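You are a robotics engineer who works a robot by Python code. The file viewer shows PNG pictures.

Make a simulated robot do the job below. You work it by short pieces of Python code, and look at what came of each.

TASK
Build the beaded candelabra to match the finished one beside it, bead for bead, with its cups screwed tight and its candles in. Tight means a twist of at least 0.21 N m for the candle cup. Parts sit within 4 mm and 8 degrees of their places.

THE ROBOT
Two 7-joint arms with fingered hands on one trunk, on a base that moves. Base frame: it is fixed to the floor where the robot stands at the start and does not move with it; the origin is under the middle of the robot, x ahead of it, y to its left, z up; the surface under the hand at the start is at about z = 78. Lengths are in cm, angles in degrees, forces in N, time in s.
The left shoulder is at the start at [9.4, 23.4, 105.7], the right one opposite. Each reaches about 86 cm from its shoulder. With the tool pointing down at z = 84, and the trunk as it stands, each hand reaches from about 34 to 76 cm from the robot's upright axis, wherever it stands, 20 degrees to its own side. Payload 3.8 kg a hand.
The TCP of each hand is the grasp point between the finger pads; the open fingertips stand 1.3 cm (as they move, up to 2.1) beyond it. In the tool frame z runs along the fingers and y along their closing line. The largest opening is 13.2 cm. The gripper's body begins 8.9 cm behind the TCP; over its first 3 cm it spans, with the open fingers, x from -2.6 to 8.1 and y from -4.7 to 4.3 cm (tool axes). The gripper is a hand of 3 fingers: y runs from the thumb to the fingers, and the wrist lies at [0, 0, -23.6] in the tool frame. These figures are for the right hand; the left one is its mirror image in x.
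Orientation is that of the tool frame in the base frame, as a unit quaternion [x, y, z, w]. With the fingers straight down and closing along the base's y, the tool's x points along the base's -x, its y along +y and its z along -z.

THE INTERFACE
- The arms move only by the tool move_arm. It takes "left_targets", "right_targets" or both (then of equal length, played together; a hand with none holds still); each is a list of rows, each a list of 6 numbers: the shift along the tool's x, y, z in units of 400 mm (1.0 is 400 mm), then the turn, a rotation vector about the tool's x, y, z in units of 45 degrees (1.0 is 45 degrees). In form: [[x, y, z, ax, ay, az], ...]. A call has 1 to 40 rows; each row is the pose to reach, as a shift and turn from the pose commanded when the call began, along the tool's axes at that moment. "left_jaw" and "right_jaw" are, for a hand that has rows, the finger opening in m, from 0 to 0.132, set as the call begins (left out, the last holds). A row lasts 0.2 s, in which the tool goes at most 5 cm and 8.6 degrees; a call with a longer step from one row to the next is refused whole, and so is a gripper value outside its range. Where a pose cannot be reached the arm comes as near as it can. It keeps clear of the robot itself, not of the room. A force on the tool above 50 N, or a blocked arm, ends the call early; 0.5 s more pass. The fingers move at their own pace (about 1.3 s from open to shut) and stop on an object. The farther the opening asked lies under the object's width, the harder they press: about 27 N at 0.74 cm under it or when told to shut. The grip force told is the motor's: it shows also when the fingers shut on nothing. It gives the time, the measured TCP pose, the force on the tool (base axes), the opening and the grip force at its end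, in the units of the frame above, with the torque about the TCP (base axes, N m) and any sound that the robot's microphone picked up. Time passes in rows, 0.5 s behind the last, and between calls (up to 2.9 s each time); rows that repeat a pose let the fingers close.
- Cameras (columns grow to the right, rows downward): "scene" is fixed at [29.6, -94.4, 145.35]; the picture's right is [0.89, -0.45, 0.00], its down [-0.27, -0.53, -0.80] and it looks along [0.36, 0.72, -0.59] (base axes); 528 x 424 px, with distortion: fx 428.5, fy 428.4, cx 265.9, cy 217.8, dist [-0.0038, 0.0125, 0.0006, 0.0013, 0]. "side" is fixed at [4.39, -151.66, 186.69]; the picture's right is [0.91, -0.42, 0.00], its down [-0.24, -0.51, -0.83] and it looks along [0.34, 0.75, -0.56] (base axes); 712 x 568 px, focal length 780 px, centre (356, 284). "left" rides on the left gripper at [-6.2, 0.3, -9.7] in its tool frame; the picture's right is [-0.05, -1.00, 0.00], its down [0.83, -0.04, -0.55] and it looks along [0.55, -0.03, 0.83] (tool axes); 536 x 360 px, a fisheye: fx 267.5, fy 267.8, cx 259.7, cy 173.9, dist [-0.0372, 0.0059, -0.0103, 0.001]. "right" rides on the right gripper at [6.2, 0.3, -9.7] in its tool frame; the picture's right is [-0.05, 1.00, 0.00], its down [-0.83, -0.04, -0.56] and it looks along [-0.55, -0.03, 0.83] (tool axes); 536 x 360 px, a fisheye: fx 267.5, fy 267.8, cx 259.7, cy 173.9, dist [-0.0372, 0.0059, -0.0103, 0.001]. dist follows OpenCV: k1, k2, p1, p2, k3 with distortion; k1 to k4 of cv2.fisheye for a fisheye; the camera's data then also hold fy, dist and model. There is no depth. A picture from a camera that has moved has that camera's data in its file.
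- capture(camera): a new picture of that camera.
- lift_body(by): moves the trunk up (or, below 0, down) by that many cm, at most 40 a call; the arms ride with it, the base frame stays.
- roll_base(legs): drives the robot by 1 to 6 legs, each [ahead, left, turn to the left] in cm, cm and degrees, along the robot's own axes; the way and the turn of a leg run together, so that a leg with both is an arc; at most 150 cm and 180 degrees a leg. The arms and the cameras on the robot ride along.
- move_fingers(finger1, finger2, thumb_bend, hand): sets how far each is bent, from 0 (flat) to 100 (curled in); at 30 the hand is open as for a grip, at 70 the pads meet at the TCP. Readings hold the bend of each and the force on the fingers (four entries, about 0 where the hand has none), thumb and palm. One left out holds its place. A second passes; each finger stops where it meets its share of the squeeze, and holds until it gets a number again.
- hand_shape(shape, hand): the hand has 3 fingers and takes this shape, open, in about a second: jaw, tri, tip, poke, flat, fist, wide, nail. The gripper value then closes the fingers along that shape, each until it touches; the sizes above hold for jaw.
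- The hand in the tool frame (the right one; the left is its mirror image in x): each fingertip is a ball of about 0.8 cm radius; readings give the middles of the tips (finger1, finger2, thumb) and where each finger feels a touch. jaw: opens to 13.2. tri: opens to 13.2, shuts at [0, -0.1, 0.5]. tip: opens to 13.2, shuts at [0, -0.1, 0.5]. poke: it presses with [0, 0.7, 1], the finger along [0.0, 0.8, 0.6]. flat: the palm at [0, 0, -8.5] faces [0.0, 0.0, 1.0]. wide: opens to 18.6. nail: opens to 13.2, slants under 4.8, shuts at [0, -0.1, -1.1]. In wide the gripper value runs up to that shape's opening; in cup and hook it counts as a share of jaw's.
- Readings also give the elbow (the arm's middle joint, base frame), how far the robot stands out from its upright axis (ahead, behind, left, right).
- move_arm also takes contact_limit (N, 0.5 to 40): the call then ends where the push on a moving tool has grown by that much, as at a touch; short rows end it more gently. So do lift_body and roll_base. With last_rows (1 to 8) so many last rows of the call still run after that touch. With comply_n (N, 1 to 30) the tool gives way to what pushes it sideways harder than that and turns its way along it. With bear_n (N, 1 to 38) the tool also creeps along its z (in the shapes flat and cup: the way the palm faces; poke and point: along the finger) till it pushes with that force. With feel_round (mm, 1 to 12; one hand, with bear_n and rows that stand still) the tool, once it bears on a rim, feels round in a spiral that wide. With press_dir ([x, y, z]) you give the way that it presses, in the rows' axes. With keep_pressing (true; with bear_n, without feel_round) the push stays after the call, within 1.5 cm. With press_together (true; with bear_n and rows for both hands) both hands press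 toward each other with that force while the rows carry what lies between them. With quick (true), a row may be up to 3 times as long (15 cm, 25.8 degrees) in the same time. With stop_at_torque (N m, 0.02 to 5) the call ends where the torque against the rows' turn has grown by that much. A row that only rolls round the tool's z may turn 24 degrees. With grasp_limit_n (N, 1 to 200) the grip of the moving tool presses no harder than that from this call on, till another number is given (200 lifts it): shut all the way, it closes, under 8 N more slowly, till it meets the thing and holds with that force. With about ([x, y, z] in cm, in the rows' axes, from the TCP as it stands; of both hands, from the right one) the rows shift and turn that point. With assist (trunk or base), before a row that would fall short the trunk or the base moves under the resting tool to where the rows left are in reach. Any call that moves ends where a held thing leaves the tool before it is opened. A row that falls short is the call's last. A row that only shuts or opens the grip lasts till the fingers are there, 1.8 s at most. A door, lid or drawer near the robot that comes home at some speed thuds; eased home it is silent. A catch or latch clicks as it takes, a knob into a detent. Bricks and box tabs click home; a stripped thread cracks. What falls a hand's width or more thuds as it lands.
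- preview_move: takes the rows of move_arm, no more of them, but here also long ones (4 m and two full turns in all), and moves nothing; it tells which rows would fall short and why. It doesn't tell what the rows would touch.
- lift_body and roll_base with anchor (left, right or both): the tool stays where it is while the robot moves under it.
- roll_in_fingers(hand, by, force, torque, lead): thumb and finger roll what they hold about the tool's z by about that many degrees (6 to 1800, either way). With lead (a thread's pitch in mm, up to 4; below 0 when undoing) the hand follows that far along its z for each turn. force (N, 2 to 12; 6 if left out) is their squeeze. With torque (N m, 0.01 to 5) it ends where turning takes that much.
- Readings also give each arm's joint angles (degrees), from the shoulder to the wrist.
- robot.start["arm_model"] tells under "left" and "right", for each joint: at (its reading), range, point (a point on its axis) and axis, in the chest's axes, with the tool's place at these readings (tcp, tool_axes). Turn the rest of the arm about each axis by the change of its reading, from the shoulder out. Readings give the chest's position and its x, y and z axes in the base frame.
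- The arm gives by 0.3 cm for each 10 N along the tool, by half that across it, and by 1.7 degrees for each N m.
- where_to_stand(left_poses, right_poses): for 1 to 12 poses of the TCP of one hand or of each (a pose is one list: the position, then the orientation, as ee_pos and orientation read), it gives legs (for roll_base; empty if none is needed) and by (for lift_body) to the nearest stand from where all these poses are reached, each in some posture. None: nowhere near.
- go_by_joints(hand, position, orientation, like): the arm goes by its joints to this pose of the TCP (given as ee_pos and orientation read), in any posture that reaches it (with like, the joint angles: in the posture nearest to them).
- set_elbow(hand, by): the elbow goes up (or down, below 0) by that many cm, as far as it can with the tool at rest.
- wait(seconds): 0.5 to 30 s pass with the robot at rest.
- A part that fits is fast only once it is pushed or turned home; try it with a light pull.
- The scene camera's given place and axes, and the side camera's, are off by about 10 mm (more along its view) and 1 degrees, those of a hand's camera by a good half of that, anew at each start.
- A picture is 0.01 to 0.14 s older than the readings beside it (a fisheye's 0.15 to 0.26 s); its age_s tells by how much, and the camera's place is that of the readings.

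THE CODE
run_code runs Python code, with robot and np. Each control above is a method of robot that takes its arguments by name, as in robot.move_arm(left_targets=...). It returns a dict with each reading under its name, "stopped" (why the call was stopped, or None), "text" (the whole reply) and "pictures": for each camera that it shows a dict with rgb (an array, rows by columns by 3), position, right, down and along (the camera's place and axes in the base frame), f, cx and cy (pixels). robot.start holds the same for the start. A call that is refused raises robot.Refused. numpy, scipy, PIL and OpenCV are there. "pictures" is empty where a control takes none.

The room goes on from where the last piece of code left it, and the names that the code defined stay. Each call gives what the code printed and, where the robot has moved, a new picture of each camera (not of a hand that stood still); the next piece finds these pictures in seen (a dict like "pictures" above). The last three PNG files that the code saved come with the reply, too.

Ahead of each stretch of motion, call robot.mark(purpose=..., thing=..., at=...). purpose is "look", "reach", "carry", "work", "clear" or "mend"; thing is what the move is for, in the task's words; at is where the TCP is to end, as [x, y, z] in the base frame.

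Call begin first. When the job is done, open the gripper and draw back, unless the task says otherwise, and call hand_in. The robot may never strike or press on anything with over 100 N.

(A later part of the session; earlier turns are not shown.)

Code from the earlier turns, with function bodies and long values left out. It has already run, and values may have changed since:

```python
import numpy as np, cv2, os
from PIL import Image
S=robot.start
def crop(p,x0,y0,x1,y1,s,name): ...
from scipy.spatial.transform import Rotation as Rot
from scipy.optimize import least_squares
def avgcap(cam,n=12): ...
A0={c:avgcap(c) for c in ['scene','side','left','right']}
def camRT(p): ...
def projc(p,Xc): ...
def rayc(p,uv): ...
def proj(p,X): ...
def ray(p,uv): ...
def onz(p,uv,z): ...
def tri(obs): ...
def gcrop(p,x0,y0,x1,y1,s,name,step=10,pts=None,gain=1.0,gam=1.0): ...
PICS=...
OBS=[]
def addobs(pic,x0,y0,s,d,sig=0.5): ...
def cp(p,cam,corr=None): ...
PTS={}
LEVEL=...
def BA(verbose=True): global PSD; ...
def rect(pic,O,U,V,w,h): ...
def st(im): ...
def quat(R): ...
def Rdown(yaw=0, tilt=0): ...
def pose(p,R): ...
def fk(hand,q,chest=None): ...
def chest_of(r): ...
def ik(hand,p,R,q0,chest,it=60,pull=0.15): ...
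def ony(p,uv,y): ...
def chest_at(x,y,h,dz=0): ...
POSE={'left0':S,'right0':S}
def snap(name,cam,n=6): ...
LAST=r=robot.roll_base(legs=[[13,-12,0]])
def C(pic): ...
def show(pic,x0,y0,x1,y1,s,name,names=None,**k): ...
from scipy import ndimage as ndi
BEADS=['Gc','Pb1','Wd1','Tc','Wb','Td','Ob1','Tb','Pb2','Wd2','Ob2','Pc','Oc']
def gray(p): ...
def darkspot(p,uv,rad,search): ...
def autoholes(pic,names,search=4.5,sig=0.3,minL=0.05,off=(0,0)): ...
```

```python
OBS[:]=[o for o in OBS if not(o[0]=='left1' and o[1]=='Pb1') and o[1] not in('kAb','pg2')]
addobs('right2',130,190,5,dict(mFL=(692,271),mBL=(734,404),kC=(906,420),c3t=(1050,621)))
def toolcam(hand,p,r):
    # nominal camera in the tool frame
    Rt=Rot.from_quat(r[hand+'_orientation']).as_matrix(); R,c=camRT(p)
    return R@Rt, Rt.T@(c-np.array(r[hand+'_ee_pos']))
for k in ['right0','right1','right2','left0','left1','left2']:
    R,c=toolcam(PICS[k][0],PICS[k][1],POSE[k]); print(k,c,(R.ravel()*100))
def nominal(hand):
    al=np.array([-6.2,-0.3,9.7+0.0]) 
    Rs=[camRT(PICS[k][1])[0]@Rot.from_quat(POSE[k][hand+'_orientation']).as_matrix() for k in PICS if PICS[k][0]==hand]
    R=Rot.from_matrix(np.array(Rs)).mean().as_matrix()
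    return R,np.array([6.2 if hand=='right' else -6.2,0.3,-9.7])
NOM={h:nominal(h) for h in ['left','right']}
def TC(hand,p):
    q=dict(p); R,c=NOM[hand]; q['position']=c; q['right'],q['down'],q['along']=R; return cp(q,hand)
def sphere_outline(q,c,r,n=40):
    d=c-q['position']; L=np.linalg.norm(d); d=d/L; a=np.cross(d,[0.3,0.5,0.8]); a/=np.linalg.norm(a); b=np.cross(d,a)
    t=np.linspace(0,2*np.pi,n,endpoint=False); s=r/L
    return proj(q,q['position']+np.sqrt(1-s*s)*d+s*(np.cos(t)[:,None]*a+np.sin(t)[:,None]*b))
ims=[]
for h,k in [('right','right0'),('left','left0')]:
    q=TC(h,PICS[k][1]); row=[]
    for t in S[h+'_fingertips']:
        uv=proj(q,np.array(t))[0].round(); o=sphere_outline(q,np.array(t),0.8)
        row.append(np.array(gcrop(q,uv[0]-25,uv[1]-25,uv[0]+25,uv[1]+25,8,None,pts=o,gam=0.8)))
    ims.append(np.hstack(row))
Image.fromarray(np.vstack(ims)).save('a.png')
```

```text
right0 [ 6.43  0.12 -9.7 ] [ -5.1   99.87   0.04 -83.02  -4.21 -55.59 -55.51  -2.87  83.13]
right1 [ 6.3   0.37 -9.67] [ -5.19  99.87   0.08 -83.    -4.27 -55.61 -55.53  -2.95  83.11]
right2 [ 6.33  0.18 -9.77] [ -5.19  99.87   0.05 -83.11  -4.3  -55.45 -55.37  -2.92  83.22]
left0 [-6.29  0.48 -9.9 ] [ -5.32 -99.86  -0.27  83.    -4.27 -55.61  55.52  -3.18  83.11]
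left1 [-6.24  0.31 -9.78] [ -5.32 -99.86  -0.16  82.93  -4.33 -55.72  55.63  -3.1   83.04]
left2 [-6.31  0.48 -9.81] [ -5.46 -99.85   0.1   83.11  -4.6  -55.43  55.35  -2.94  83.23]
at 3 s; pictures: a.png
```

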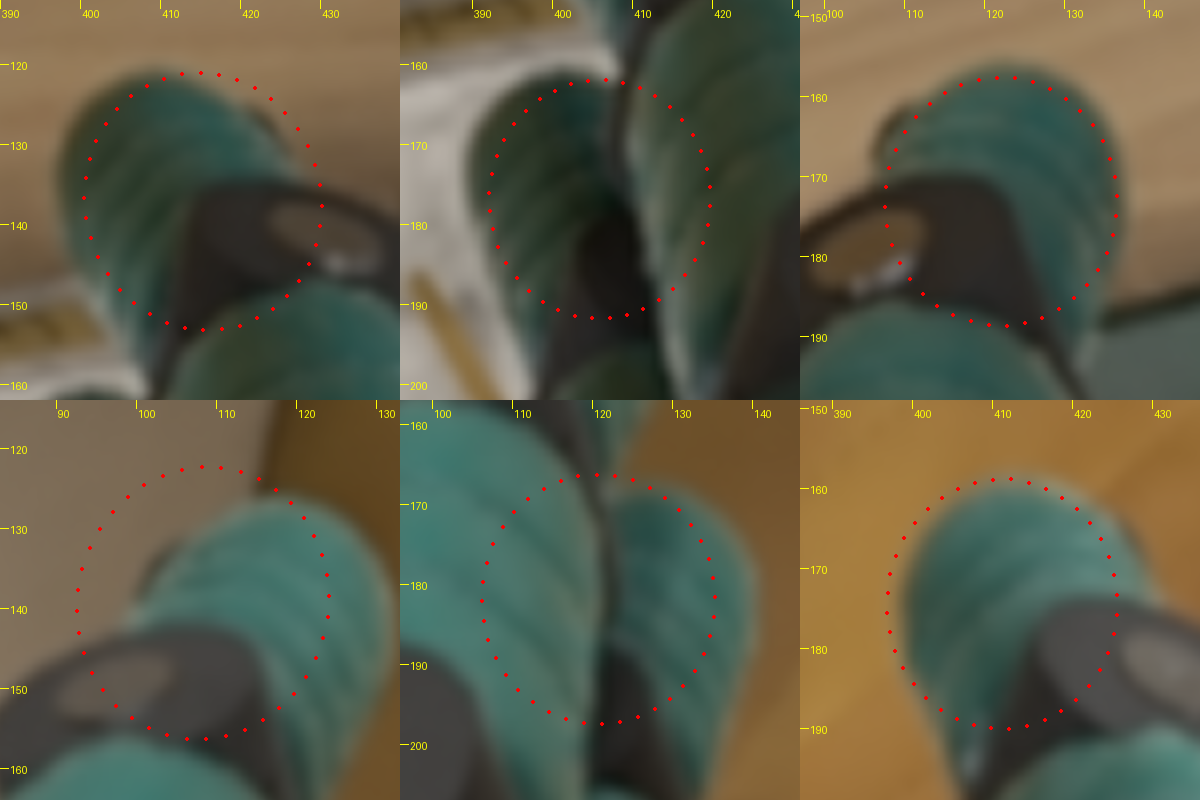

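```python
from scipy.spatial.transform import Slerp
def cur(hand,r=None):
    r=r or LAST
    return np.array(r[hand+'_ee_pos'],float),Rot.from_quat(r[hand+'_orientation']).as_matrix()
def dense(p0,R0,wps,fillet=4.0):
    # wps: list of (p, R or None[, fillet]); orientation is blended between the waypoints that name one
    Ps=[np.array(p0,float)]+[np.array(w[0],float) for w in wps]; out=[Ps[0]]; marks=[0]
    for i in range(1,len(Ps)):
        if i<len(Ps)-1:
            a,b,c=Ps[i-1],Ps[i],Ps[i+1]; f=wps[i-1][2] if len(wps[i-1])>2 else fillet
            la,lc=np.linalg.norm(a-b),np.linalg.norm(c-b)
            ra=min(f,la*(0.5 if i>1 else 0.95)); rc=min(f,lc*(0.5 if i<len(Ps)-2 else 0.95))
            s=b+(a-b)*ra/max(la,1e-9); e=b+(c-b)*rc/max(lc,1e-9)
            out+=list(np.linspace(out[-1],s,30)[1:]); t=np.linspace(0,1,31)[1:,None]
            out+=list((1-t)**2*s+2*t*(1-t)*b+t*t*e); marks.append(len(out)-16)
        else:
            out+=list(np.linspace(out[-1],Ps[i],30)[1:]); marks.append(len(out)-1)
    out=np.array(out); s=np.r_[0,np.cumsum(np.linalg.norm(np.diff(out,axis=0),axis=1)+1e-5)]
    ks=[0];kR=[R0]
    for i,w in enumerate(wps):
        if w[1] is not None: ks.append(s[marks[i+1]]); kR.append(w[1])
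    if ks[-1]<s[-1]: ks.append(s[-1]); kR.append(kR[-1])
    return out,Slerp(ks,Rot.from_matrix(np.array(kR)))(np.clip(s,0,ks[-1]))
def plan(hand,wps,vmax=4.0,wmax=7.5,n=None,start=None,acc=2,dec=3,fillet=4.0):
    p0,R0=start or cur(hand)
    Pd,Rd=dense(p0,R0,wps,fillet)
    dl=np.linalg.norm(np.diff(Pd,axis=0),axis=1)/vmax; da=np.degrees((Rd[:-1].inv()*Rd[1:]).magnitude())/wmax
    u=np.r_[0,np.cumsum(np.maximum(dl,da)+1e-7)]
    def prof(N):
        k=np.arange(N); return np.minimum(1,np.minimum((k+1)/(acc+1),(N-k)/(dec+1)))
    N=1
    while prof(N).sum()<u[-1]: N+=1
    if n: N=max(N,n)
    v=prof(N); uu=np.minimum(np.cumsum(v)/v.sum()*u[-1],u[-1])
    Pp=np.c_[[np.interp(uu,u,Pd[:,j]) for j in range(3)]].T; Rr=Slerp(u,Rd)(uu).as_matrix()
    rows=[list(map(float,np.r_[R0.T@(p-p0)/40,Rot.from_matrix(R0.T@R).as_rotvec()/np.radians(45)])) for p,R in zip(Pp,Rr)]
    return rows,Pp,Rr
def brief(r,hands=('right',)):
    print('t',r['t'],'stopped:',r['stopped'])
    for h in hands:
        R=Rot.from_quat(r[h+'_orientation']).as_matrix()
        print(h,r[h+'_ee_pos'],'yaw %.1f'%np.degrees(np.arctan2(-R[0,1],R[1,1])),'z',R[:,2].round(3).tolist(),'F',r[h+'_force'],'T',r[h+'_torque'],'w',r[h+'_width'],'g',r[h+'_gripper_force'],'q',r[h+'_joint angles'])
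    known=('left_','right_','t:','trunk','robot x','stands','chest')
    ex=[l for l in r['text'].split('\n') if not l.startswith(known)]
    if ex: print(ex)
mask=np.zeros((360,536),np.uint8)
cv2.fillPoly(mask,[np.array([(58,200),(82,150),(115,125),(132,140),(140,180),(130,260),(175,360),(70,360)]),np.array([(400,160),(425,160),(465,230),(450,360),(375,360),(405,240)])],1)
yy,xx=np.mgrid[:360,:536]; mask[np.hypot(xx-260,yy-174)>270]=1; mask[[0,-1]]=1; mask[:,[0,-1]]=1
dist=cv2.distanceTransform(1-mask,cv2.DIST_L2,3)
plate=(PTS['mBL']+PTS['mBR'])/2-[0,0,1.4]; nrm=np.cross([0,0,1],PTS['mBR']-PTS['mBL']); nrm/=np.linalg.norm(nrm); print(plate,nrm)
ch=chest_of(LAST); sh=fk('left',LAST['left_joint angles'],ch)[2][1]; print(sh)
p0,R0=cur('left'); best=[]
for pitch in range(20,80,10):
  for roll in range(0,50,10):
    for yaw in range(-40,41,20):
      R=Rot.from_euler('z',yaw,degrees=True).as_matrix()@Rot.from_euler('x',-roll,degrees=True).as_matrix()@Rdown(0,-pitch)
      for az in (-10,-15,-20):
        w=sh+60*np.array([np.cos(np.radians(az)),np.sin(np.radians(az)),0])+[0,0,6]; p=w+23.6*R[:,2]
        Rc,cc=NOM['left']; c=p+R@cc; uv=projc(A0['left'],(plate-c)@(Rc@R.T).T)[0]
        if not(0<uv[0]<535 and 0<uv[1]<359) or dist[int(uv[1]),int(uv[0])]<25: continue
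        d=c-plate; size=7*(d@nrm)/np.linalg.norm(d)**2*267
        best.append((round(size,1),round(np.degrees(Rot.from_matrix(R0.T@R).magnitude())),pitch,roll,yaw,az,p.round(0).tolist(),c.round(0).tolist(),uv.round(0).tolist()))
best.sort(key=lambda b:-(b[0]-0.04*b[1]))
for b in best[:14]: print(b)
```

```text
[ 90.87 -50.15  79.79] [ 0.99  0.15 -0.  ]
[ 21.59  11.6  109.97]
(np.float64(5.4), 32, 30, 10, 0, -10, [92.0, -2.0, 96.0], [93.0, -0.0, 107.0], [484.0, 183.0])
(np.float64(6.1), 53, 50, 0, -20, -10, [98.0, -5.0, 101.0], [95.0, -4.0, 112.0], [491.0, 168.0])
(np.float64(5.7), 44, 40, 10, -20, -10, [94.0, -7.0, 98.0], [93.0, -4.0, 109.0], [457.0, 133.0])
(np.float64(6.1), 56, 40, 40, 0, -10, [96.0, -10.0, 102.0], [94.0, -3.0, 111.0], [328.0, 222.0])
(np.float64(5.6), 44, 40, 0, -20, -15, [94.0, -9.0, 98.0], [93.0, -8.0, 109.0], [488.0, 129.0])
(np.float64(5.1), 32, 30, 10, 0, -15, [91.0, -7.0, 96.0], [92.0, -5.0, 107.0], [473.0, 176.0])
(np.float64(5.8), 50, 40, 30, 0, -15, [95.0, -13.0, 100.0], [93.0, -7.0, 110.0], [366.0, 218.0])
(np.float64(5.9), 53, 50, 0, -20, -15, [97.0, -10.0, 101.0], [93.0, -9.0, 112.0], [477.0, 170.0])
(np.float64(6.1), 58, 50, 30, 0, -15, [98.0, -12.0, 103.0], [94.0, -6.0, 112.0], [360.0, 265.0])
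(np.float64(4.6), 22, 20, 10, 0, -10, [89.0, -3.0, 94.0], [91.0, -0.0, 105.0], [494.0, 144.0])
(np.float64(6.2), 63, 50, 40, 0, -10, [99.0, -9.0, 104.0], [95.0, -1.0, 113.0], [324.0, 270.0])
(np.float64(5.1), 36, 30, 10, -20, -10, [91.0, -6.0, 96.0], [92.0, -4.0, 107.0], [468.0, 89.0])
(np.float64(5.9), 57, 30, 40, 20, -10, [96.0, -7.0, 100.0], [94.0, 0.0, 109.0], [327.0, 256.0])
(np.float64(5.6), 50, 30, 40, 0, -10, [92.0, -12.0, 100.0], [93.0, -4.0, 109.0], [333.0, 171.0])
at 3 s; pictures: none, as the robot has not moved
```

```python
Rl=Rot.from_euler('x',-35,degrees=True).as_matrix()@Rdown(0,-38)
az=-12; w=sh+59.5*np.array([np.cos(np.radians(az)),np.sin(np.radians(az)),0])+[0,0,7]; pl=w+23.6*Rl[:,2]
Rc,cc=NOM['left']; c=pl+Rl@cc; print(pl,c,projc(A0['left'],(plate-c)@(Rc@Rl.T).T))
rows,Pp,Rr=plan('left',[(pl,Rl)])
pv=robot.preview_move(left_targets=rows); print(len(rows),pv['text'])
if 'every row' in pv['text']:
    robot.mark(purpose='look',thing='finished candelabra',at=pl.tolist())
    LAST=r=robot.move_arm(left_targets=rows); brief(r,['left'])
    p=snap('left3','left',12)
    uv=proj(C('left3'),plate)[0].round()
    show('left3',uv[0]-60,uv[1]-60,uv[0]+60,uv[1]+60,9,'a.png',names=['mBL','mBR','mFL'])
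```

```text
[ 94.32 -11.44 101.74] [ 93.24  -4.62 110.95] [[346.07 208.33]]
12 every row is in reach
left fingertips at the last pose, as now bent (base frame): [[95.6, -5.0, 97.7], [93.8, -5.9, 96.5], [94.7, -17.6, 105.7]]
t 6.1 stopped: None
left [94.55, -11.23, 101.86] yaw 0.2 z [0.617, -0.453, -0.643] F [-0.1, 0.5, -0.5] T [0.0, 0.01, -0.03] w 13.19 g 0.0 q [112.6, 32.1, -56.7, 42.0, -99.9, 52.5, -44.6]
["left joints allow a turn about the tool's z of: [120.0, -220.0]"]
at 6 s; pictures: scene, left, side, a.png
```

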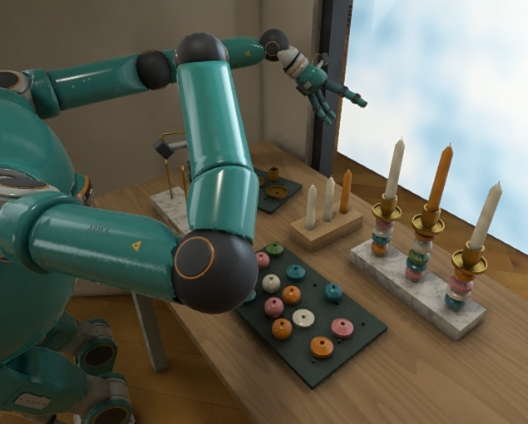

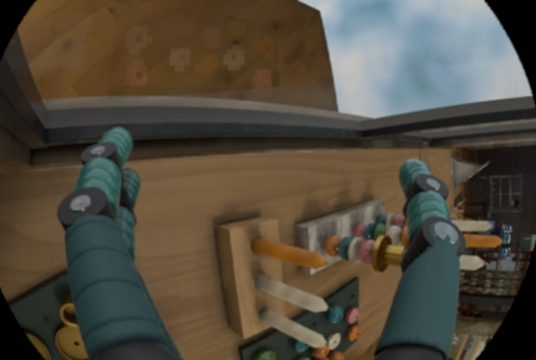

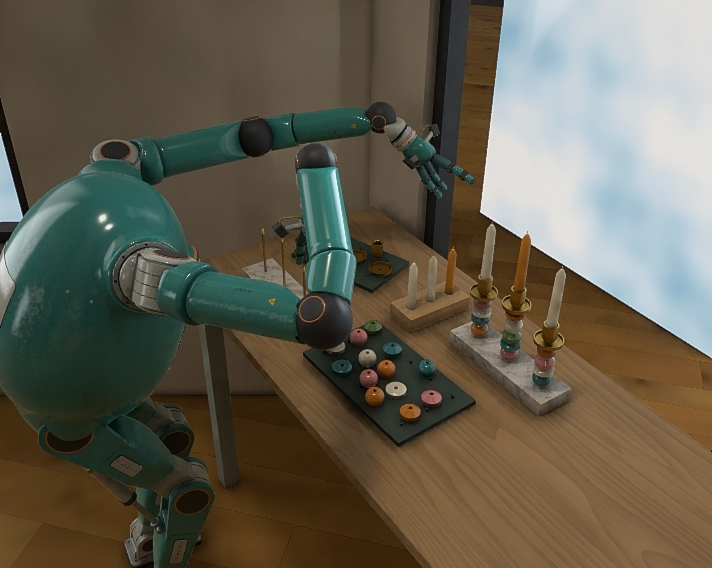

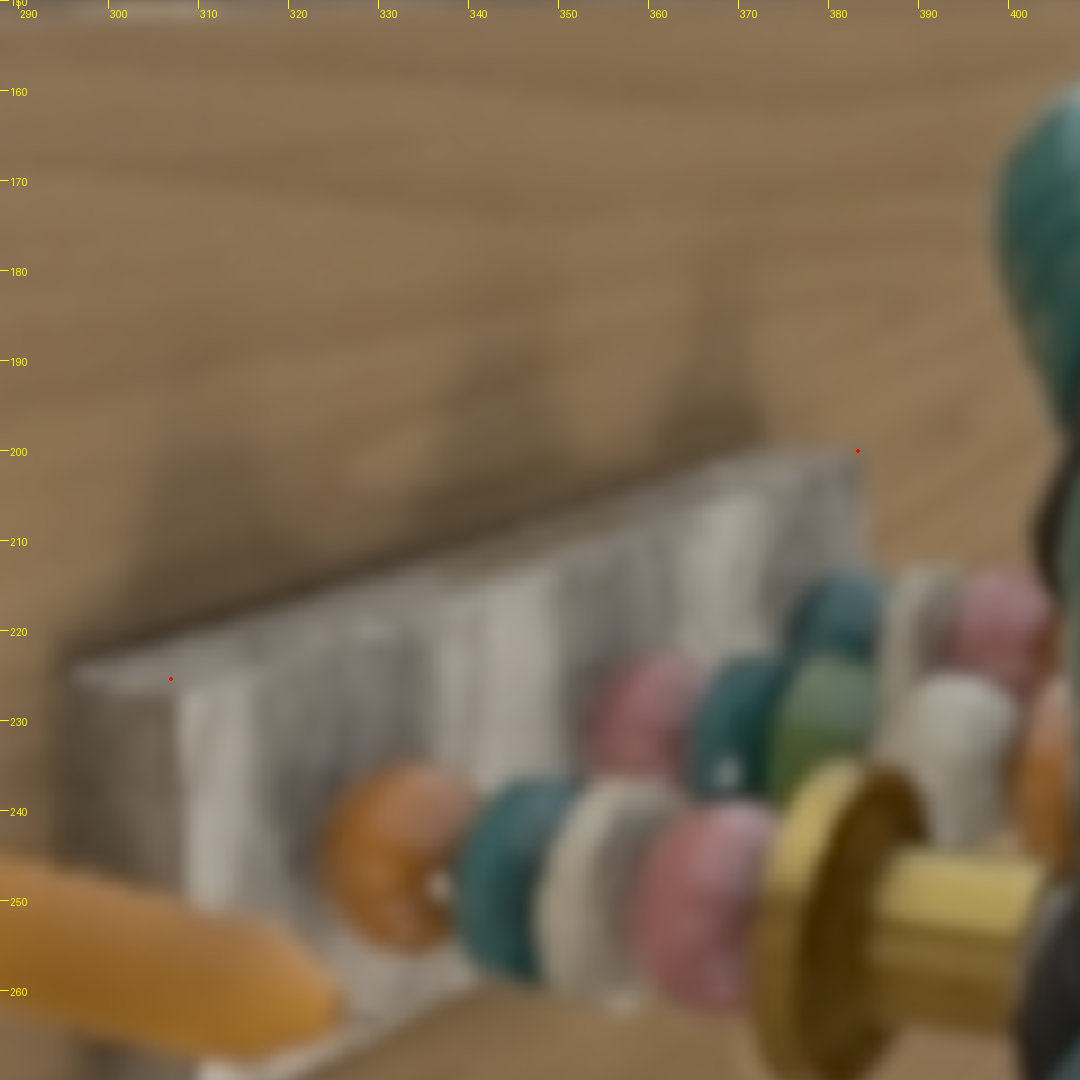

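```python
p=snap('left3','left',40)
up=np.array([0,0,1.0])
a=rect('left3',PTS['mBL']+1.5*up+0.1*nrm,PTS['mBR']-PTS['mBL'],-6*up,1120,240)
b=rect('right2',PTS['wFL']+1.5*up,PTS['wFR']-PTS['wFL'],-6*up,1120,240)
def sat(a,k=3):
    m=a.mean(2,keepdims=True); ref=np.median((a/m)[90:150],axis=(0,1)); return np.clip(1.5*m*(1+k*(a/m/ref-1)),0,255)
Image.fromarray(np.vstack([np.clip(a*1.5,0,255),sat(a),np.clip(b*1.5,0,255),sat(b)]).astype(np.uint8)).save('a.png')
for nm,im in [('model far',a),('work near',b)]:
    s=im[95:140].mean(0); print(nm,[(round(i/40),round(float(s[i,2]/s[i,0]),2)) for i in range(40,1120,60)])
show('left3',200,200,380,360,6,'b.png')
```

```text
model far [(1, 0.8), (2, 0.8), (4, 0.79), (6, 0.79), (7, 0.8), (8, 0.79), (10, 0.74), (12, 0.67), (13, 0.67), (14, 0.7), (16, 0.68), (18, 0.73), (19, 0.79), (20, 0.78), (22, 0.8), (24, 0.81), (25, 0.79), (26, 0.74)]
work near [(1, 0.72), (2, 0.75), (4, 0.76), (6, 0.75), (7, 0.75), (8, 0.75), (10, 0.74), (12, 0.6), (13, 0.61), (14, 0.6), (16, 0.59), (18, 0.67), (19, 0.77), (20, 0.79), (22, 0.78), (24, 0.77), (25, 0.75), (26, 0.76)]
at 6 s; pictures: a.png, b.png
```

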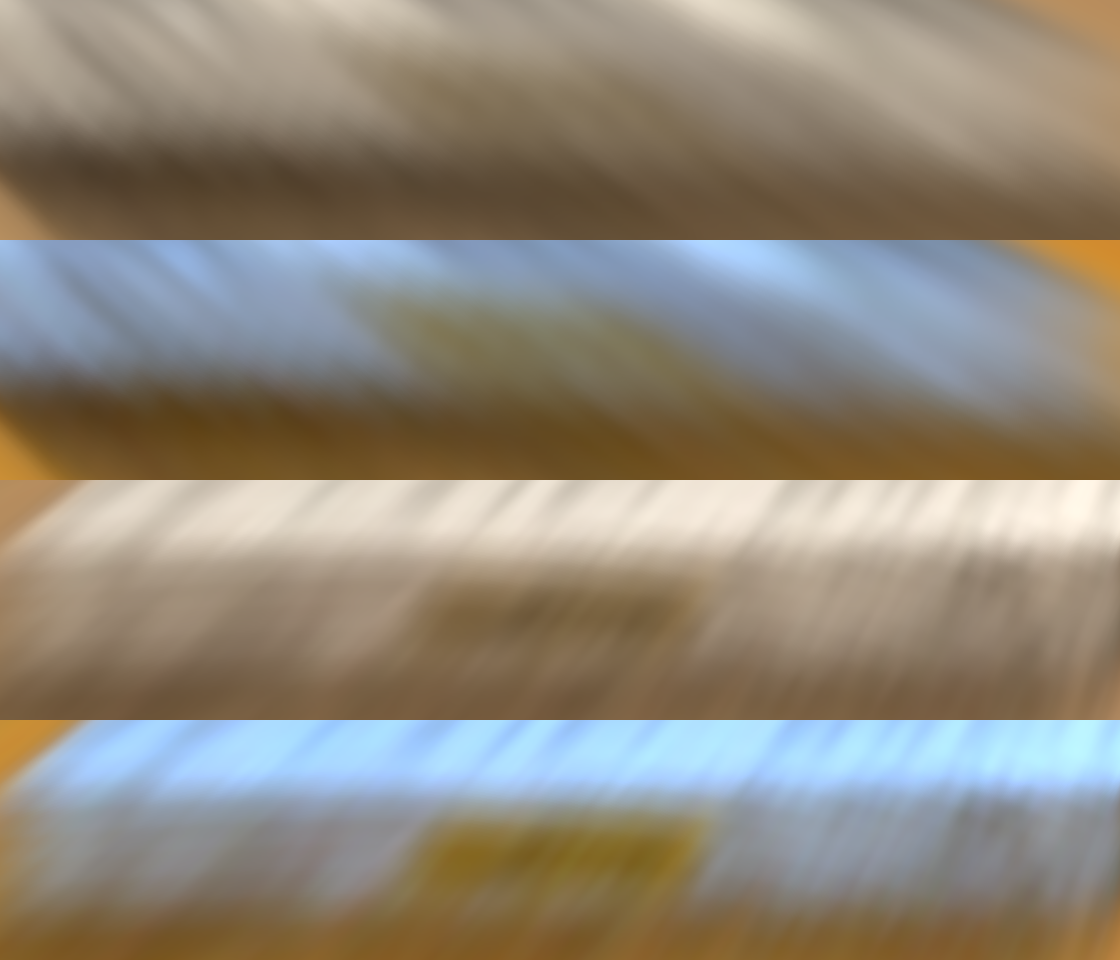

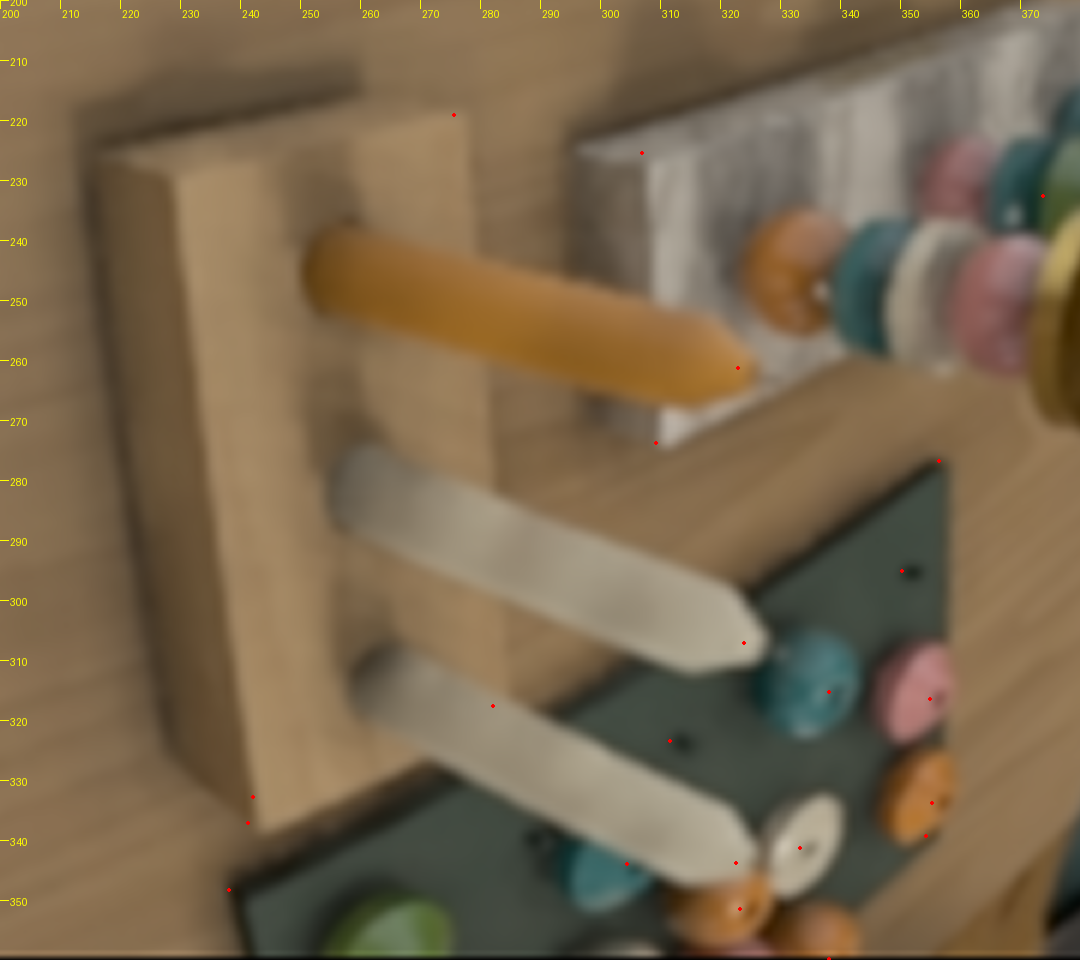

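```python
addobs('left3',200,200,6,dict(mBL=(648,156),mFL=(664,448),kC=(467,111),kA=(258,833),c3t=(758,371),c2t=(769,641),c1t=(760,861),tC=(948,460),tD=(243,886),Tb=(838,691),Pc=(937,698),Oc=(941,803),Wd2=(808,848),Ob1=(751,907)),0.6)
addobs('left3',286,150,9,dict(mBR=(863,452)),0.8)
OBS[:]=[o for o in OBS if not(o[0]=='left3' and o[1]=='mBR')]
LEVEL[-1]=['c1t','c2t','c3t']
BA()
for n in BEADS+['rLt','rMt','rRt','rMb','tA','c1t','c2t','c3t']: print(n,PTS[n],PSD[n])
# silhouettes
def edge_along(p,uv,nv,L=3.0,col=None):
    img=p['f32'].astype(np.float32); t=np.arange(-L,L+1e-6,0.1)
    X=(uv[:,None,:]+t[None,:,None]*nv[:,None,:]).astype(np.float32)
    s=cv2.remap(img,X[...,0],X[...,1],cv2.INTER_CUBIC)
    g=np.linalg.norm(ndi.gaussian_filter1d(s,4,axis=1,order=1,mode='nearest'),axis=2)
    g[:,:4]=0; g[:,-4:]=0
    k=g.argmax(1); return t[k],g.max(1)*10
def fit_sphere(pic,c,r,it=3):
    q=C(pic); c=np.array(c,float)
    for i in range(it):
        o=sphere_outline(q,c,r,48); m=o.mean(0); nv=o-m; nv/=np.linalg.norm(nv,axis=1)[:,None]
        t,g=edge_along(q,o,nv,3.0 if i==0 else 2.0); e=o+t[:,None]*nv; _,d=ray(q,e)
        def f(x):
            v=np.array([x[0],x[1],c[2]])-q['position']; return (np.linalg.norm(np.cross(d,v),axis=1)-x[2])*np.minimum(g/15,1)
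        x=least_squares(f,[c[0],c[1],r],loss='cauchy',f_scale=0.04).x; c[:2]=x[:2]; r=x[2]
    return c,r
for n in BEADS:
    h={'b':1.72,'c':1.4,'d':0.8}[n[1]]
    print(n,[ (np.round((fit_sphere(k,PTS[n]-[0,0,h],1.85)[0]-PTS[n])[:2],2).tolist(),round(2*fit_sphere(k,PTS[n]-[0,0,h],1.85)[1],2)) for k in ['right2','left2','scene0']])
```

```text
scene [ 0.35 -0.17 -0.5 ] [ 0.18 -0.14  0.29] sd [0.13 0.15 0.12] [0.27 0.29 0.36]
side [ 0.2  -0.27  0.52] [-0.48  0.02 -1.2 ] sd [0.12 0.14 0.12] [0.42 0.39 0.59]
left [ 0.03 -0.14 -0.47] [-0.47 -0.11 -0.1 ] sd [0.13 0.12 0.13] [0.27 0.28 0.17]
right [-0.08  0.35 -0.42] [-0.28  0.03 -0.61] sd [0.13 0.14 0.13] [0.26 0.21 0.24]
left0 rms 0.38 []
left1 rms 0.09 []
left2 rms 0.27 []
left3 rms 0.41 []
right0 rms 0.34 []
right1 rms 0.14 []
right2 rms 0.27 []
scene0 rms 0.29 []
side0 rms 0.26 []
Gc [ 65.45 -28.84  81.92] [0.25 0.26 0.28]
Pb1 [ 60.79 -31.16  82.54] [0.25 0.26 0.28]
Wd1 [ 55.25 -31.24  80.71] [0.25 0.26 0.28]
Tc [ 65.78 -37.65  81.93] [0.25 0.27 0.28]
Wb [ 59.5  -38.39  82.55] [0.25 0.26 0.28]
Td [ 53.82 -37.99  80.7 ] [0.25 0.26 0.28]
Ob1 [ 61.6  -43.16  82.55] [0.25 0.27 0.28]
Tb [ 69.42 -46.34  82.56] [0.25 0.28 0.28]
Pb2 [ 57.01 -44.27  82.55] [0.25 0.27 0.28]
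Wd2 [ 60.96 -48.83  80.72] [0.25 0.27 0.28]
Ob2 [ 55.8  -49.6   82.55] [0.25 0.27 0.28]
Pc [ 65.99 -54.42  81.94] [0.25 0.29 0.28]
Oc [ 60.28 -56.21  81.93] [0.25 0.28 0.28]
rLt [50.63  1.17 93.32] [0.25 0.28 0.25]
rMt [52.09 -8.24 95.93] [0.25 0.27 0.24]
rRt [ 53.56 -17.73  93.36] [0.24 0.26 0.25]
rMb [52.09 -8.22 81.36] [0.25 0.27 0.28]
tA [ 48.49 -29.02  79.13] [0.25 0.26 0.29]
c1t [ 75.9  -27.16  94.1 ] [0.26 0.3  0.24]
c2t [ 81.29 -26.44  94.1 ] [0.26 0.3  0.24]
c3t [ 86.8  -25.44  94.06] [0.27 0.29 0.24]
Gc [([0.31, -0.09], np.float64(3.67)), ([0.08, -0.16], np.float64(3.71)), ([0.02, 0.08], np.float64(4.02))]
Pb1 [([0.1, -0.11], np.float64(3.74)), ([-0.06, -0.11], np.float64(3.79)), ([0.09, 0.27], np.float64(3.74))]
Wd1 [([0.13, -0.08], np.float64(4.16)), ([-0.09, -0.14], np.float64(3.92)), ([0.22, 0.58], np.float64(3.26))]
Tc [([0.29, -0.07], np.float64(3.67)), ([-0.1, -0.26], np.float64(3.39)), ([0.3, 0.52], np.float64(3.11))]
Wb [([0.1, -0.17], np.float64(3.75)), ([-0.03, -0.17], np.float64(3.84)), ([0.11, 0.2], np.float64(3.78))]
Td [([0.05, -0.2], np.float64(4.25)), ([-0.39, -0.27], np.float64(3.54)), ([0.42, 1.14], np.float64(4.43))]
Ob1 [([0.06, -0.23], np.float64(3.77)), ([-0.05, -0.23], np.float64(3.77)), ([0.13, 0.31], np.float64(3.65))]
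Tb [([0.32, -0.43], np.float64(3.43)), ([0.13, -0.33], np.float64(3.58)), ([0.55, 0.38], np.float64(3.11))]
Pb2 [([0.04, -0.23], np.float64(3.77)), ([-0.08, -0.25], np.float64(3.8)), ([0.06, 0.12], np.float64(3.79))]
Wd2 [([0.18, -0.38], np.float64(3.82)), ([0.13, -0.12], np.float64(3.59)), ([0.3, 0.35], np.float64(3.46))]
Ob2 [([0.05, -0.22], np.float64(3.8)), ([-0.06, -0.18], np.float64(3.85)), ([0.09, 0.14], np.float64(3.77))]
Pc [([0.23, -0.3], np.float64(3.63)), ([0.16, -0.17], np.float64(3.24)), ([0.09, 0.17], np.float64(3.72))]
Oc [([0.41, -0.16], np.float64(3.32)), ([-0.14, -0.23], np.float64(3.19)), ([0.09, 0.42], np.float64(3.42))]
at 6 s; pictures: none, as the robot has not moved
```

```python
mc=(PTS['mBL']+PTS['mBR']+PTS['mFL']+PTS['mFR'])/4; mu=(PTS['mFL']-PTS['mFR']); mu/=np.linalg.norm(mu)
def circ(c,r,n=36):
    t=np.linspace(0,2*np.pi,n,endpoint=False); return np.array(c)+r*np.c_[np.cos(t),np.sin(t),0*t]
def zonaxis(pic,uv,xy):
    c,d=ray(C(pic),uv); out=[]
    for dd in d:
        t=((np.array(xy[:2])-c[:2])@dd[:2])/(dd[:2]@dd[:2]); X=c+t*dd; out.append(X[2]-81.36)
    return np.round(out,2)
aL=mc+9.53*mu; aR=mc-9.53*mu
print(aL,mc,aR)
print('side +y',zonaxis('side0',[(479.0,327.6),(483.7,291.0),(484.8,277.4),(492,223.2)],aL))
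print('side mid',zonaxis('side0',[(509,350.6),(513.6,324.5),(516.3,303.5),(518.6,288.7),(526.9,233.4)],mc))
print('side -y',zonaxis('side0',[(541.3,376.3),(548.5,338.0),(551.2,324.2),(561.8,268.1)],aR))
print('scene +y',zonaxis('scene0',[(379.2,247.5),(386.6,210.6),(389.2,196),(401,138.6)],aL))
print('scene mid',zonaxis('scene0',[(414.4,271.5),(422.3,244.3),(427.9,222.8),(431.9,207.2),(449.4,145)],mc))
print('right2 +y',zonaxis('right2',[(250.7,266.3),(249.5,298)],aL),' mid',zonaxis('right2',[(205,270),(200,301.5)],mc))
DIA={'b':3.8,'c':4.1,'d':4.2}
def clear(n,yaw,rest,w):
    R=Rdown(yaw); c=PTS[n][:2]; m=9
    for x,sg in [(1.2,1),(-1.2,1),(0,-1)]:
        for y in np.linspace(DIA[n[1]]/2+0.55,w/2+0.85,4):
            f=c+(R@[x,sg*y,0])[:2]
            for o in rest:
                if o!=n: m=min(m,np.linalg.norm(f-PTS[o][:2])-DIA[o[1]]/2-0.85)
    return m
def yaws(n,rest):
    return {y:round(clear(n,y,rest,DIA[n[1]]+1.3),1) for y in range(-81,100,10)}
order=['Pb2','Td','Gc','Wb','Oc','Tb','Wd1','Pc','Ob2','Ob1','Tc','Wd2','Pb1']
print('Pb1',list(map(float,yaws('Pb1',BEADS).values())))
print(list(range(-81,100,10)))
rest=list(BEADS)
for n in order:
    print(n,list(map(float,yaws(n,rest).values()))); rest.remove(n)
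```

```text
[ 85.01 -41.39  81.36] [ 86.49 -50.8   81.36] [ 87.97 -60.21  81.37]
side +y [ 1.84 11.61 15.05 28.1 ]
side mid [ 1.96  8.87 14.16 17.79 30.52]
side -y [ 1.86 11.69 15.07 27.96]
scene +y [ 1.5  11.6  15.24 28.02]
scene mid [ 1.56  8.97 14.28 17.9  30.63]
right2 +y [1.22 8.51]  mid [1.04 8.64]
Pb1 [-1.3, -1.1, -0.9, -1.2, -1.3, -1.0, -0.5, 0.0, 0.5, 1.0, 1.2, 0.7, 0.2, -0.4, -0.8, -1.0, -0.9, -0.6, -0.8]
[-81, -71, -61, -51, -41, -31, -21, -11, -1, 9, 19, 29, 39, 49, 59, 69, 79, 89, 99]
Pb2 [-1.2, -1.2, -1.6, -1.5, -1.1, -0.6, -0.6, -0.7, -0.5, -0.1, 0.2, -0.2, -0.3, -0.2, 0.0, -0.0, -0.6, -1.1, -1.4]
Td [-0.8, -0.8, -0.5, -0.0, 0.3, 0.1, 0.3, 0.5, 0.2, 0.2, 0.3, 0.7, 1.3, 0.8, 0.2, -0.3, -0.6, -0.6, -0.4]
Gc [-0.6, -1.0, -1.1, -0.9, -0.4, 0.2, 0.8, 1.4, 1.9, 2.3, 2.4, 1.9, 1.4, 0.9, 0.4, -0.1, -0.7, -1.1, -1.3]
Wb [0.2, -0.1, -0.2, 0.0, 0.4, 0.9, 0.9, 0.4, -0.2, -0.6, -0.9, -0.9, -0.6, -0.2, 0.4, 0.8, 0.4, 0.1, 0.0]
Oc [-0.5, -0.3, -0.6, -0.7, -0.4, 0.0, 0.6, 0.9, 0.9, 0.7, 0.7, 1.0, 1.4, 1.5, 1.5, 1.0, 0.4, -0.1, -0.4]
Tb [2.5, 2.5, 2.6, 2.9, 2.7, 2.5, 2.5, 2.6, 2.9, 3.0, 2.8, 2.4, 2.2, 2.1, 2.2, 2.4, 2.2, 2.1, 2.2]
Wd1 [-0.8, -1.0, -0.8, -0.4, 0.2, 0.8, 1.2, 1.7, 2.2, 2.7, 2.6, 2.1, 1.6, 1.0, 0.4, -0.2, -0.6, -0.8, -0.7]
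Pc [3.4, 4.0, 4.4, 4.0, 3.5, 3.1, 2.5, 2.0, 1.4, 1.0, 0.8, 0.9, 1.1, 1.0, 0.8, 0.9, 1.2, 1.6, 2.2]
Ob2 [-0.8, -1.2, -1.3, -1.1, -0.7, -0.1, 0.4, 0.8, 1.3, 1.8, 2.2, 2.0, 1.5, 1.0, 0.4, -0.1, -0.6, -1.0, -1.1]
Ob1 [1.0, 0.6, 0.4, 0.4, 0.5, 0.0, -0.4, -0.6, -0.6, -0.4, 0.1, 0.6, 1.2, 1.8, 2.2, 2.7, 2.4, 1.9, 1.4]
Tc [4.4, 5.0, 5.1, 4.6, 4.1, 3.7, 3.1, 2.5, 2.1, 1.8, 1.7, 1.8, 2.0, 1.7, 1.7, 1.9, 2.2, 2.7, 3.2]
Wd2 [9.0, 9.0, 9.0, 9.0, 9.0, 9.0, 9.0, 9.0, 9.0, 9.0, 9.0, 9.0, 9.0, 9.0, 9.0, 9.0, 9.0, 9.0, 9.0]
Pb1 [9.0, 9.0, 9.0, 9.0, 9.0, 9.0, 9.0, 9.0, 9.0, 9.0, 9.0, 9.0, 9.0, 9.0, 9.0, 9.0, 9.0, 9.0, 9.0]
at 6 s; pictures: none, as the robot has not moved
```

```python
def viewcheck(hand,p,R,X):
    Rc,cc=NOM[hand]; c=p+R@cc; uv=projc(A0[hand],(np.array(X)-c)@(Rc@R.T).T)
    return c.round(1),[(u.round(0).tolist(),int(dist[int(np.clip(u[1],0,359)),int(np.clip(u[0],0,535))])) for u in uv]
X=[PTS[k] for k in ['rLt','rMt','rRt','rLb','rRb']]+[PTS['rMt']+[0,0,4],PTS['rLt']+[0,0,4]]
for p,yaw,tl in [([71,7,96],33,0),([70,5,94],33,0),([69,4,93],30,5),([68,4,92],30,10)]:
    R=Rdown(yaw,tl); print(p,yaw,tl,viewcheck('left',np.array(p,float),R,X))
    q,e,er,el=ik('left',np.array(p,float),R,LAST['left_joint angles'],chest_of(LAST)); print('   ',q.round(0),e.round(2),el)
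```

```text
[71, 7, 96] 33 0 (array([ 76. ,  10.6, 105.7]), [([191.0, 313.0], 33), ([270.0, 351.0], 8), ([332.0, 339.0], 20), ([205.0, 235.0], 67), ([320.0, 271.0], 73), ([270.0, 381.0], 0), ([186.0, 346.0], 13)])
    [123.  62. -86.  83. -74.  90. -10.] 0.0 [ 48.78  27.01 119.04]
[70, 5, 94] 33 0 (array([ 75. ,   8.6, 103.7]), [([174.0, 321.0], 14), ([261.0, 362.0], 0), ([329.0, 348.0], 11), ([192.0, 235.0], 56), ([318.0, 275.0], 75), ([261.0, 395.0], 0), ([168.0, 356.0], 0)])
    [121.  60. -85.  86. -76.  88.  -5.] 0.0 [ 49.32  26.61 117.98]
[69, 4, 93] 30 5 (array([ 74.9,   7.8, 102.1]), [([179.0, 313.0], 22), ([269.0, 352.0], 7), ([340.0, 334.0], 23), ([196.0, 221.0], 58), ([328.0, 256.0], 70), ([270.0, 387.0], 0), ([173.0, 350.0], 0)])
    [119.  59. -85.  84. -72.  88.  -9.] 0.0 [ 49.71  26.24 117.23]
[68, 4, 92] 30 10 (array([ 74.6,   8.2, 100.5]), [([183.0, 306.0], 28), ([275.0, 344.0], 15), ([345.0, 324.0], 33), ([199.0, 208.0], 58), ([333.0, 243.0], 67), ([275.0, 380.0], 0), ([178.0, 345.0], 7)])
    [118.  59. -84.  83. -68.  89. -12.] 0.0 [ 49.77  26.52 116.37]
at 6 s; pictures: none, as the robot has not moved
```

```python
for p,yaw,tl in [([66,3,95],32,22),([66,4,97],33,20),([67,4,96],32,20),([65,3,98],33,18)]:
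    R=Rdown(yaw,tl); print(p,yaw,tl,viewcheck('left',np.array(p,float),R,X))
    q,e,er,el=ik('left',np.array(p,float),R,LAST['left_joint angles'],chest_of(LAST)); print('   ',q.round(0),e.round(2),el,'wrist',p-23.6*R[:,2],'tips',p+R@[0,8.3,0],p+R@[0,-8.3,0])
```

```text
[66, 3, 95] 32 22 (array([ 73.8,   8.2, 101.7]), [([182.0, 237.0], 46), ([272.0, 278.0], 78), ([340.0, 263.0], 57), ([199.0, 140.0], 63), ([330.0, 181.0], 67), ([271.0, 316.0], 42), ([177.0, 278.0], 35)])
    [120.  59. -87.  76. -54.  93. -15.] 0.0 [ 49.82  25.95 117.39] wrist [ 73.5    7.68 116.88] tips [61.6  10.04 95.  ] [70.4  -4.04 95.  ]
[66, 4, 97] 33 20 (array([ 73.5,   9.2, 104. ]), [([191.0, 226.0], 54), ([276.0, 267.0], 88), ([340.0, 256.0], 58), ([207.0, 137.0], 72), ([330.0, 179.0], 68), ([276.0, 303.0], 53), ([186.0, 264.0], 49)])
    [123.  61. -87.  78. -54.  94. -13.] 0.0 [ 49.07  26.64 118.77] wrist [ 72.77   8.4  119.18] tips [61.48 10.96 97.  ] [70.52 -2.96 97.  ]
[67, 4, 96] 32 20 (array([ 74.6,   9.1, 103. ]), [([189.0, 238.0], 52), ([273.0, 278.0], 78), ([338.0, 264.0], 58), ([204.0, 148.0], 67), ([329.0, 187.0], 70), ([273.0, 313.0], 43), ([184.0, 277.0], 42)])
    [122.  59. -88.  75. -55.  94. -16.] 0.0 [ 49.64  25.85 118.24] wrist [ 73.85   8.28 118.18] tips [62.6  11.04 96.  ] [71.4  -3.04 96.  ]
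[65, 3, 98] 33 18 (array([ 72.3,   8.1, 105.3]), [([187.0, 215.0], 47), ([275.0, 260.0], 95), ([341.0, 250.0], 59), ([204.0, 129.0], 73), ([329.0, 175.0], 68), ([275.0, 297.0], 59), ([180.0, 254.0], 46)])
    [124.  62. -86.  82. -55.  93.  -9.] 0.0 [ 48.75  26.8  119.47] wrist [ 71.12   6.97 120.44] tips [60.48  9.96 98.  ] [69.52 -3.96 98.  ]
at 6 s; pictures: none, as the robot has not moved
```

```python
def go(purpose,thing,right=None,left=None,vmax=4.0,wmax=7.5,hold=0,acc=2,dec=3,fillet=4.0,quiet=False,**kw):
    global LAST
    hs={h:w for h,w in(('right',right),('left',left)) if w}
    n=max(len(plan(h,w,vmax,wmax,acc=acc,dec=dec,fillet=fillet)[0]) for h,w in hs.items())
    T={}
    for h,w in hs.items():
        rows=plan(h,w,vmax,wmax,n=n,acc=acc,dec=dec,fillet=fillet)[0]; T[h+'_targets']=rows+[rows[-1]]*hold
    pv=robot.preview_move(**T)
    if 'every row is in reach' not in pv['text']: raise RuntimeError(pv['text'])
    main='right' if right else 'left'
    robot.mark(purpose=purpose,thing=thing,at=[round(float(v),2) for v in hs[main][-1][0]])
    LAST=robot.move_arm(**T,**kw)
    if not quiet:
        brief(LAST,list(hs))
        for h,w in hs.items(): print(' ',h,'rows',n,'err',cur(h)[0]-np.array(w[-1][0]))
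    return LAST
PARK_L=(np.array([66.,3,95]),Rdown(32,22))
Rg=Rdown(9,-25); cb=np.r_[PTS['Tb'][:2],80.9]; g=cb-Rg@[0,0.14,1.15]
go('reach','teal ball bead',right=[(g+[-3,1.5,13],None),(g+[0,0,5.5],Rg)],left=[PARK_L],right_jaw=0.054)
print(LAST['right_fingertips'],LAST['right_bend'])
snap('right4','right'); snap('left4','left')
show('right4',0,0,536,360,2.3,'a.png',step=20)
show('left4',140,110,400,330,4.5,'b.png')
```

```text
t 9.0 stopped: None
right [68.72, -46.5, 87.33] yaw 8.7 z [0.412, 0.067, -0.909] F [0.5, -0.2, 0.4] T [0.01, 0.01, 0.02] w 5.41 g 0.1 q [70.3, 89.1, -43.4, 110.7, 78.1, -67.1, -55.5]
left [65.81, 3.06, 94.78] yaw 31.8 z [-0.315, -0.19, -0.93] F [-0.3, -0.1, -0.1] T [-0.04, -0.04, 0.0] w 13.19 g 0.1 q [106.9, 56.2, -62.9, 76.9, -67.7, 104.1, -8.4]
["left joints allow a turn about the tool's z of: [160.0, -190.0]", "right joints allow a turn about the tool's z of: [230.0, -110.0]"]
  right rows 12 err [-0.24  0.06 -0.11]
  left rows 12 err [-0.19  0.06 -0.22]
[[1.18, 3.51, 0.49], [-1.14, 3.52, 0.56], [-0.04, -3.53, 0.45]] [54.0, 54.0, 53.0]
at 9 s; pictures: scene, right, left, side, a.png, b.png
```

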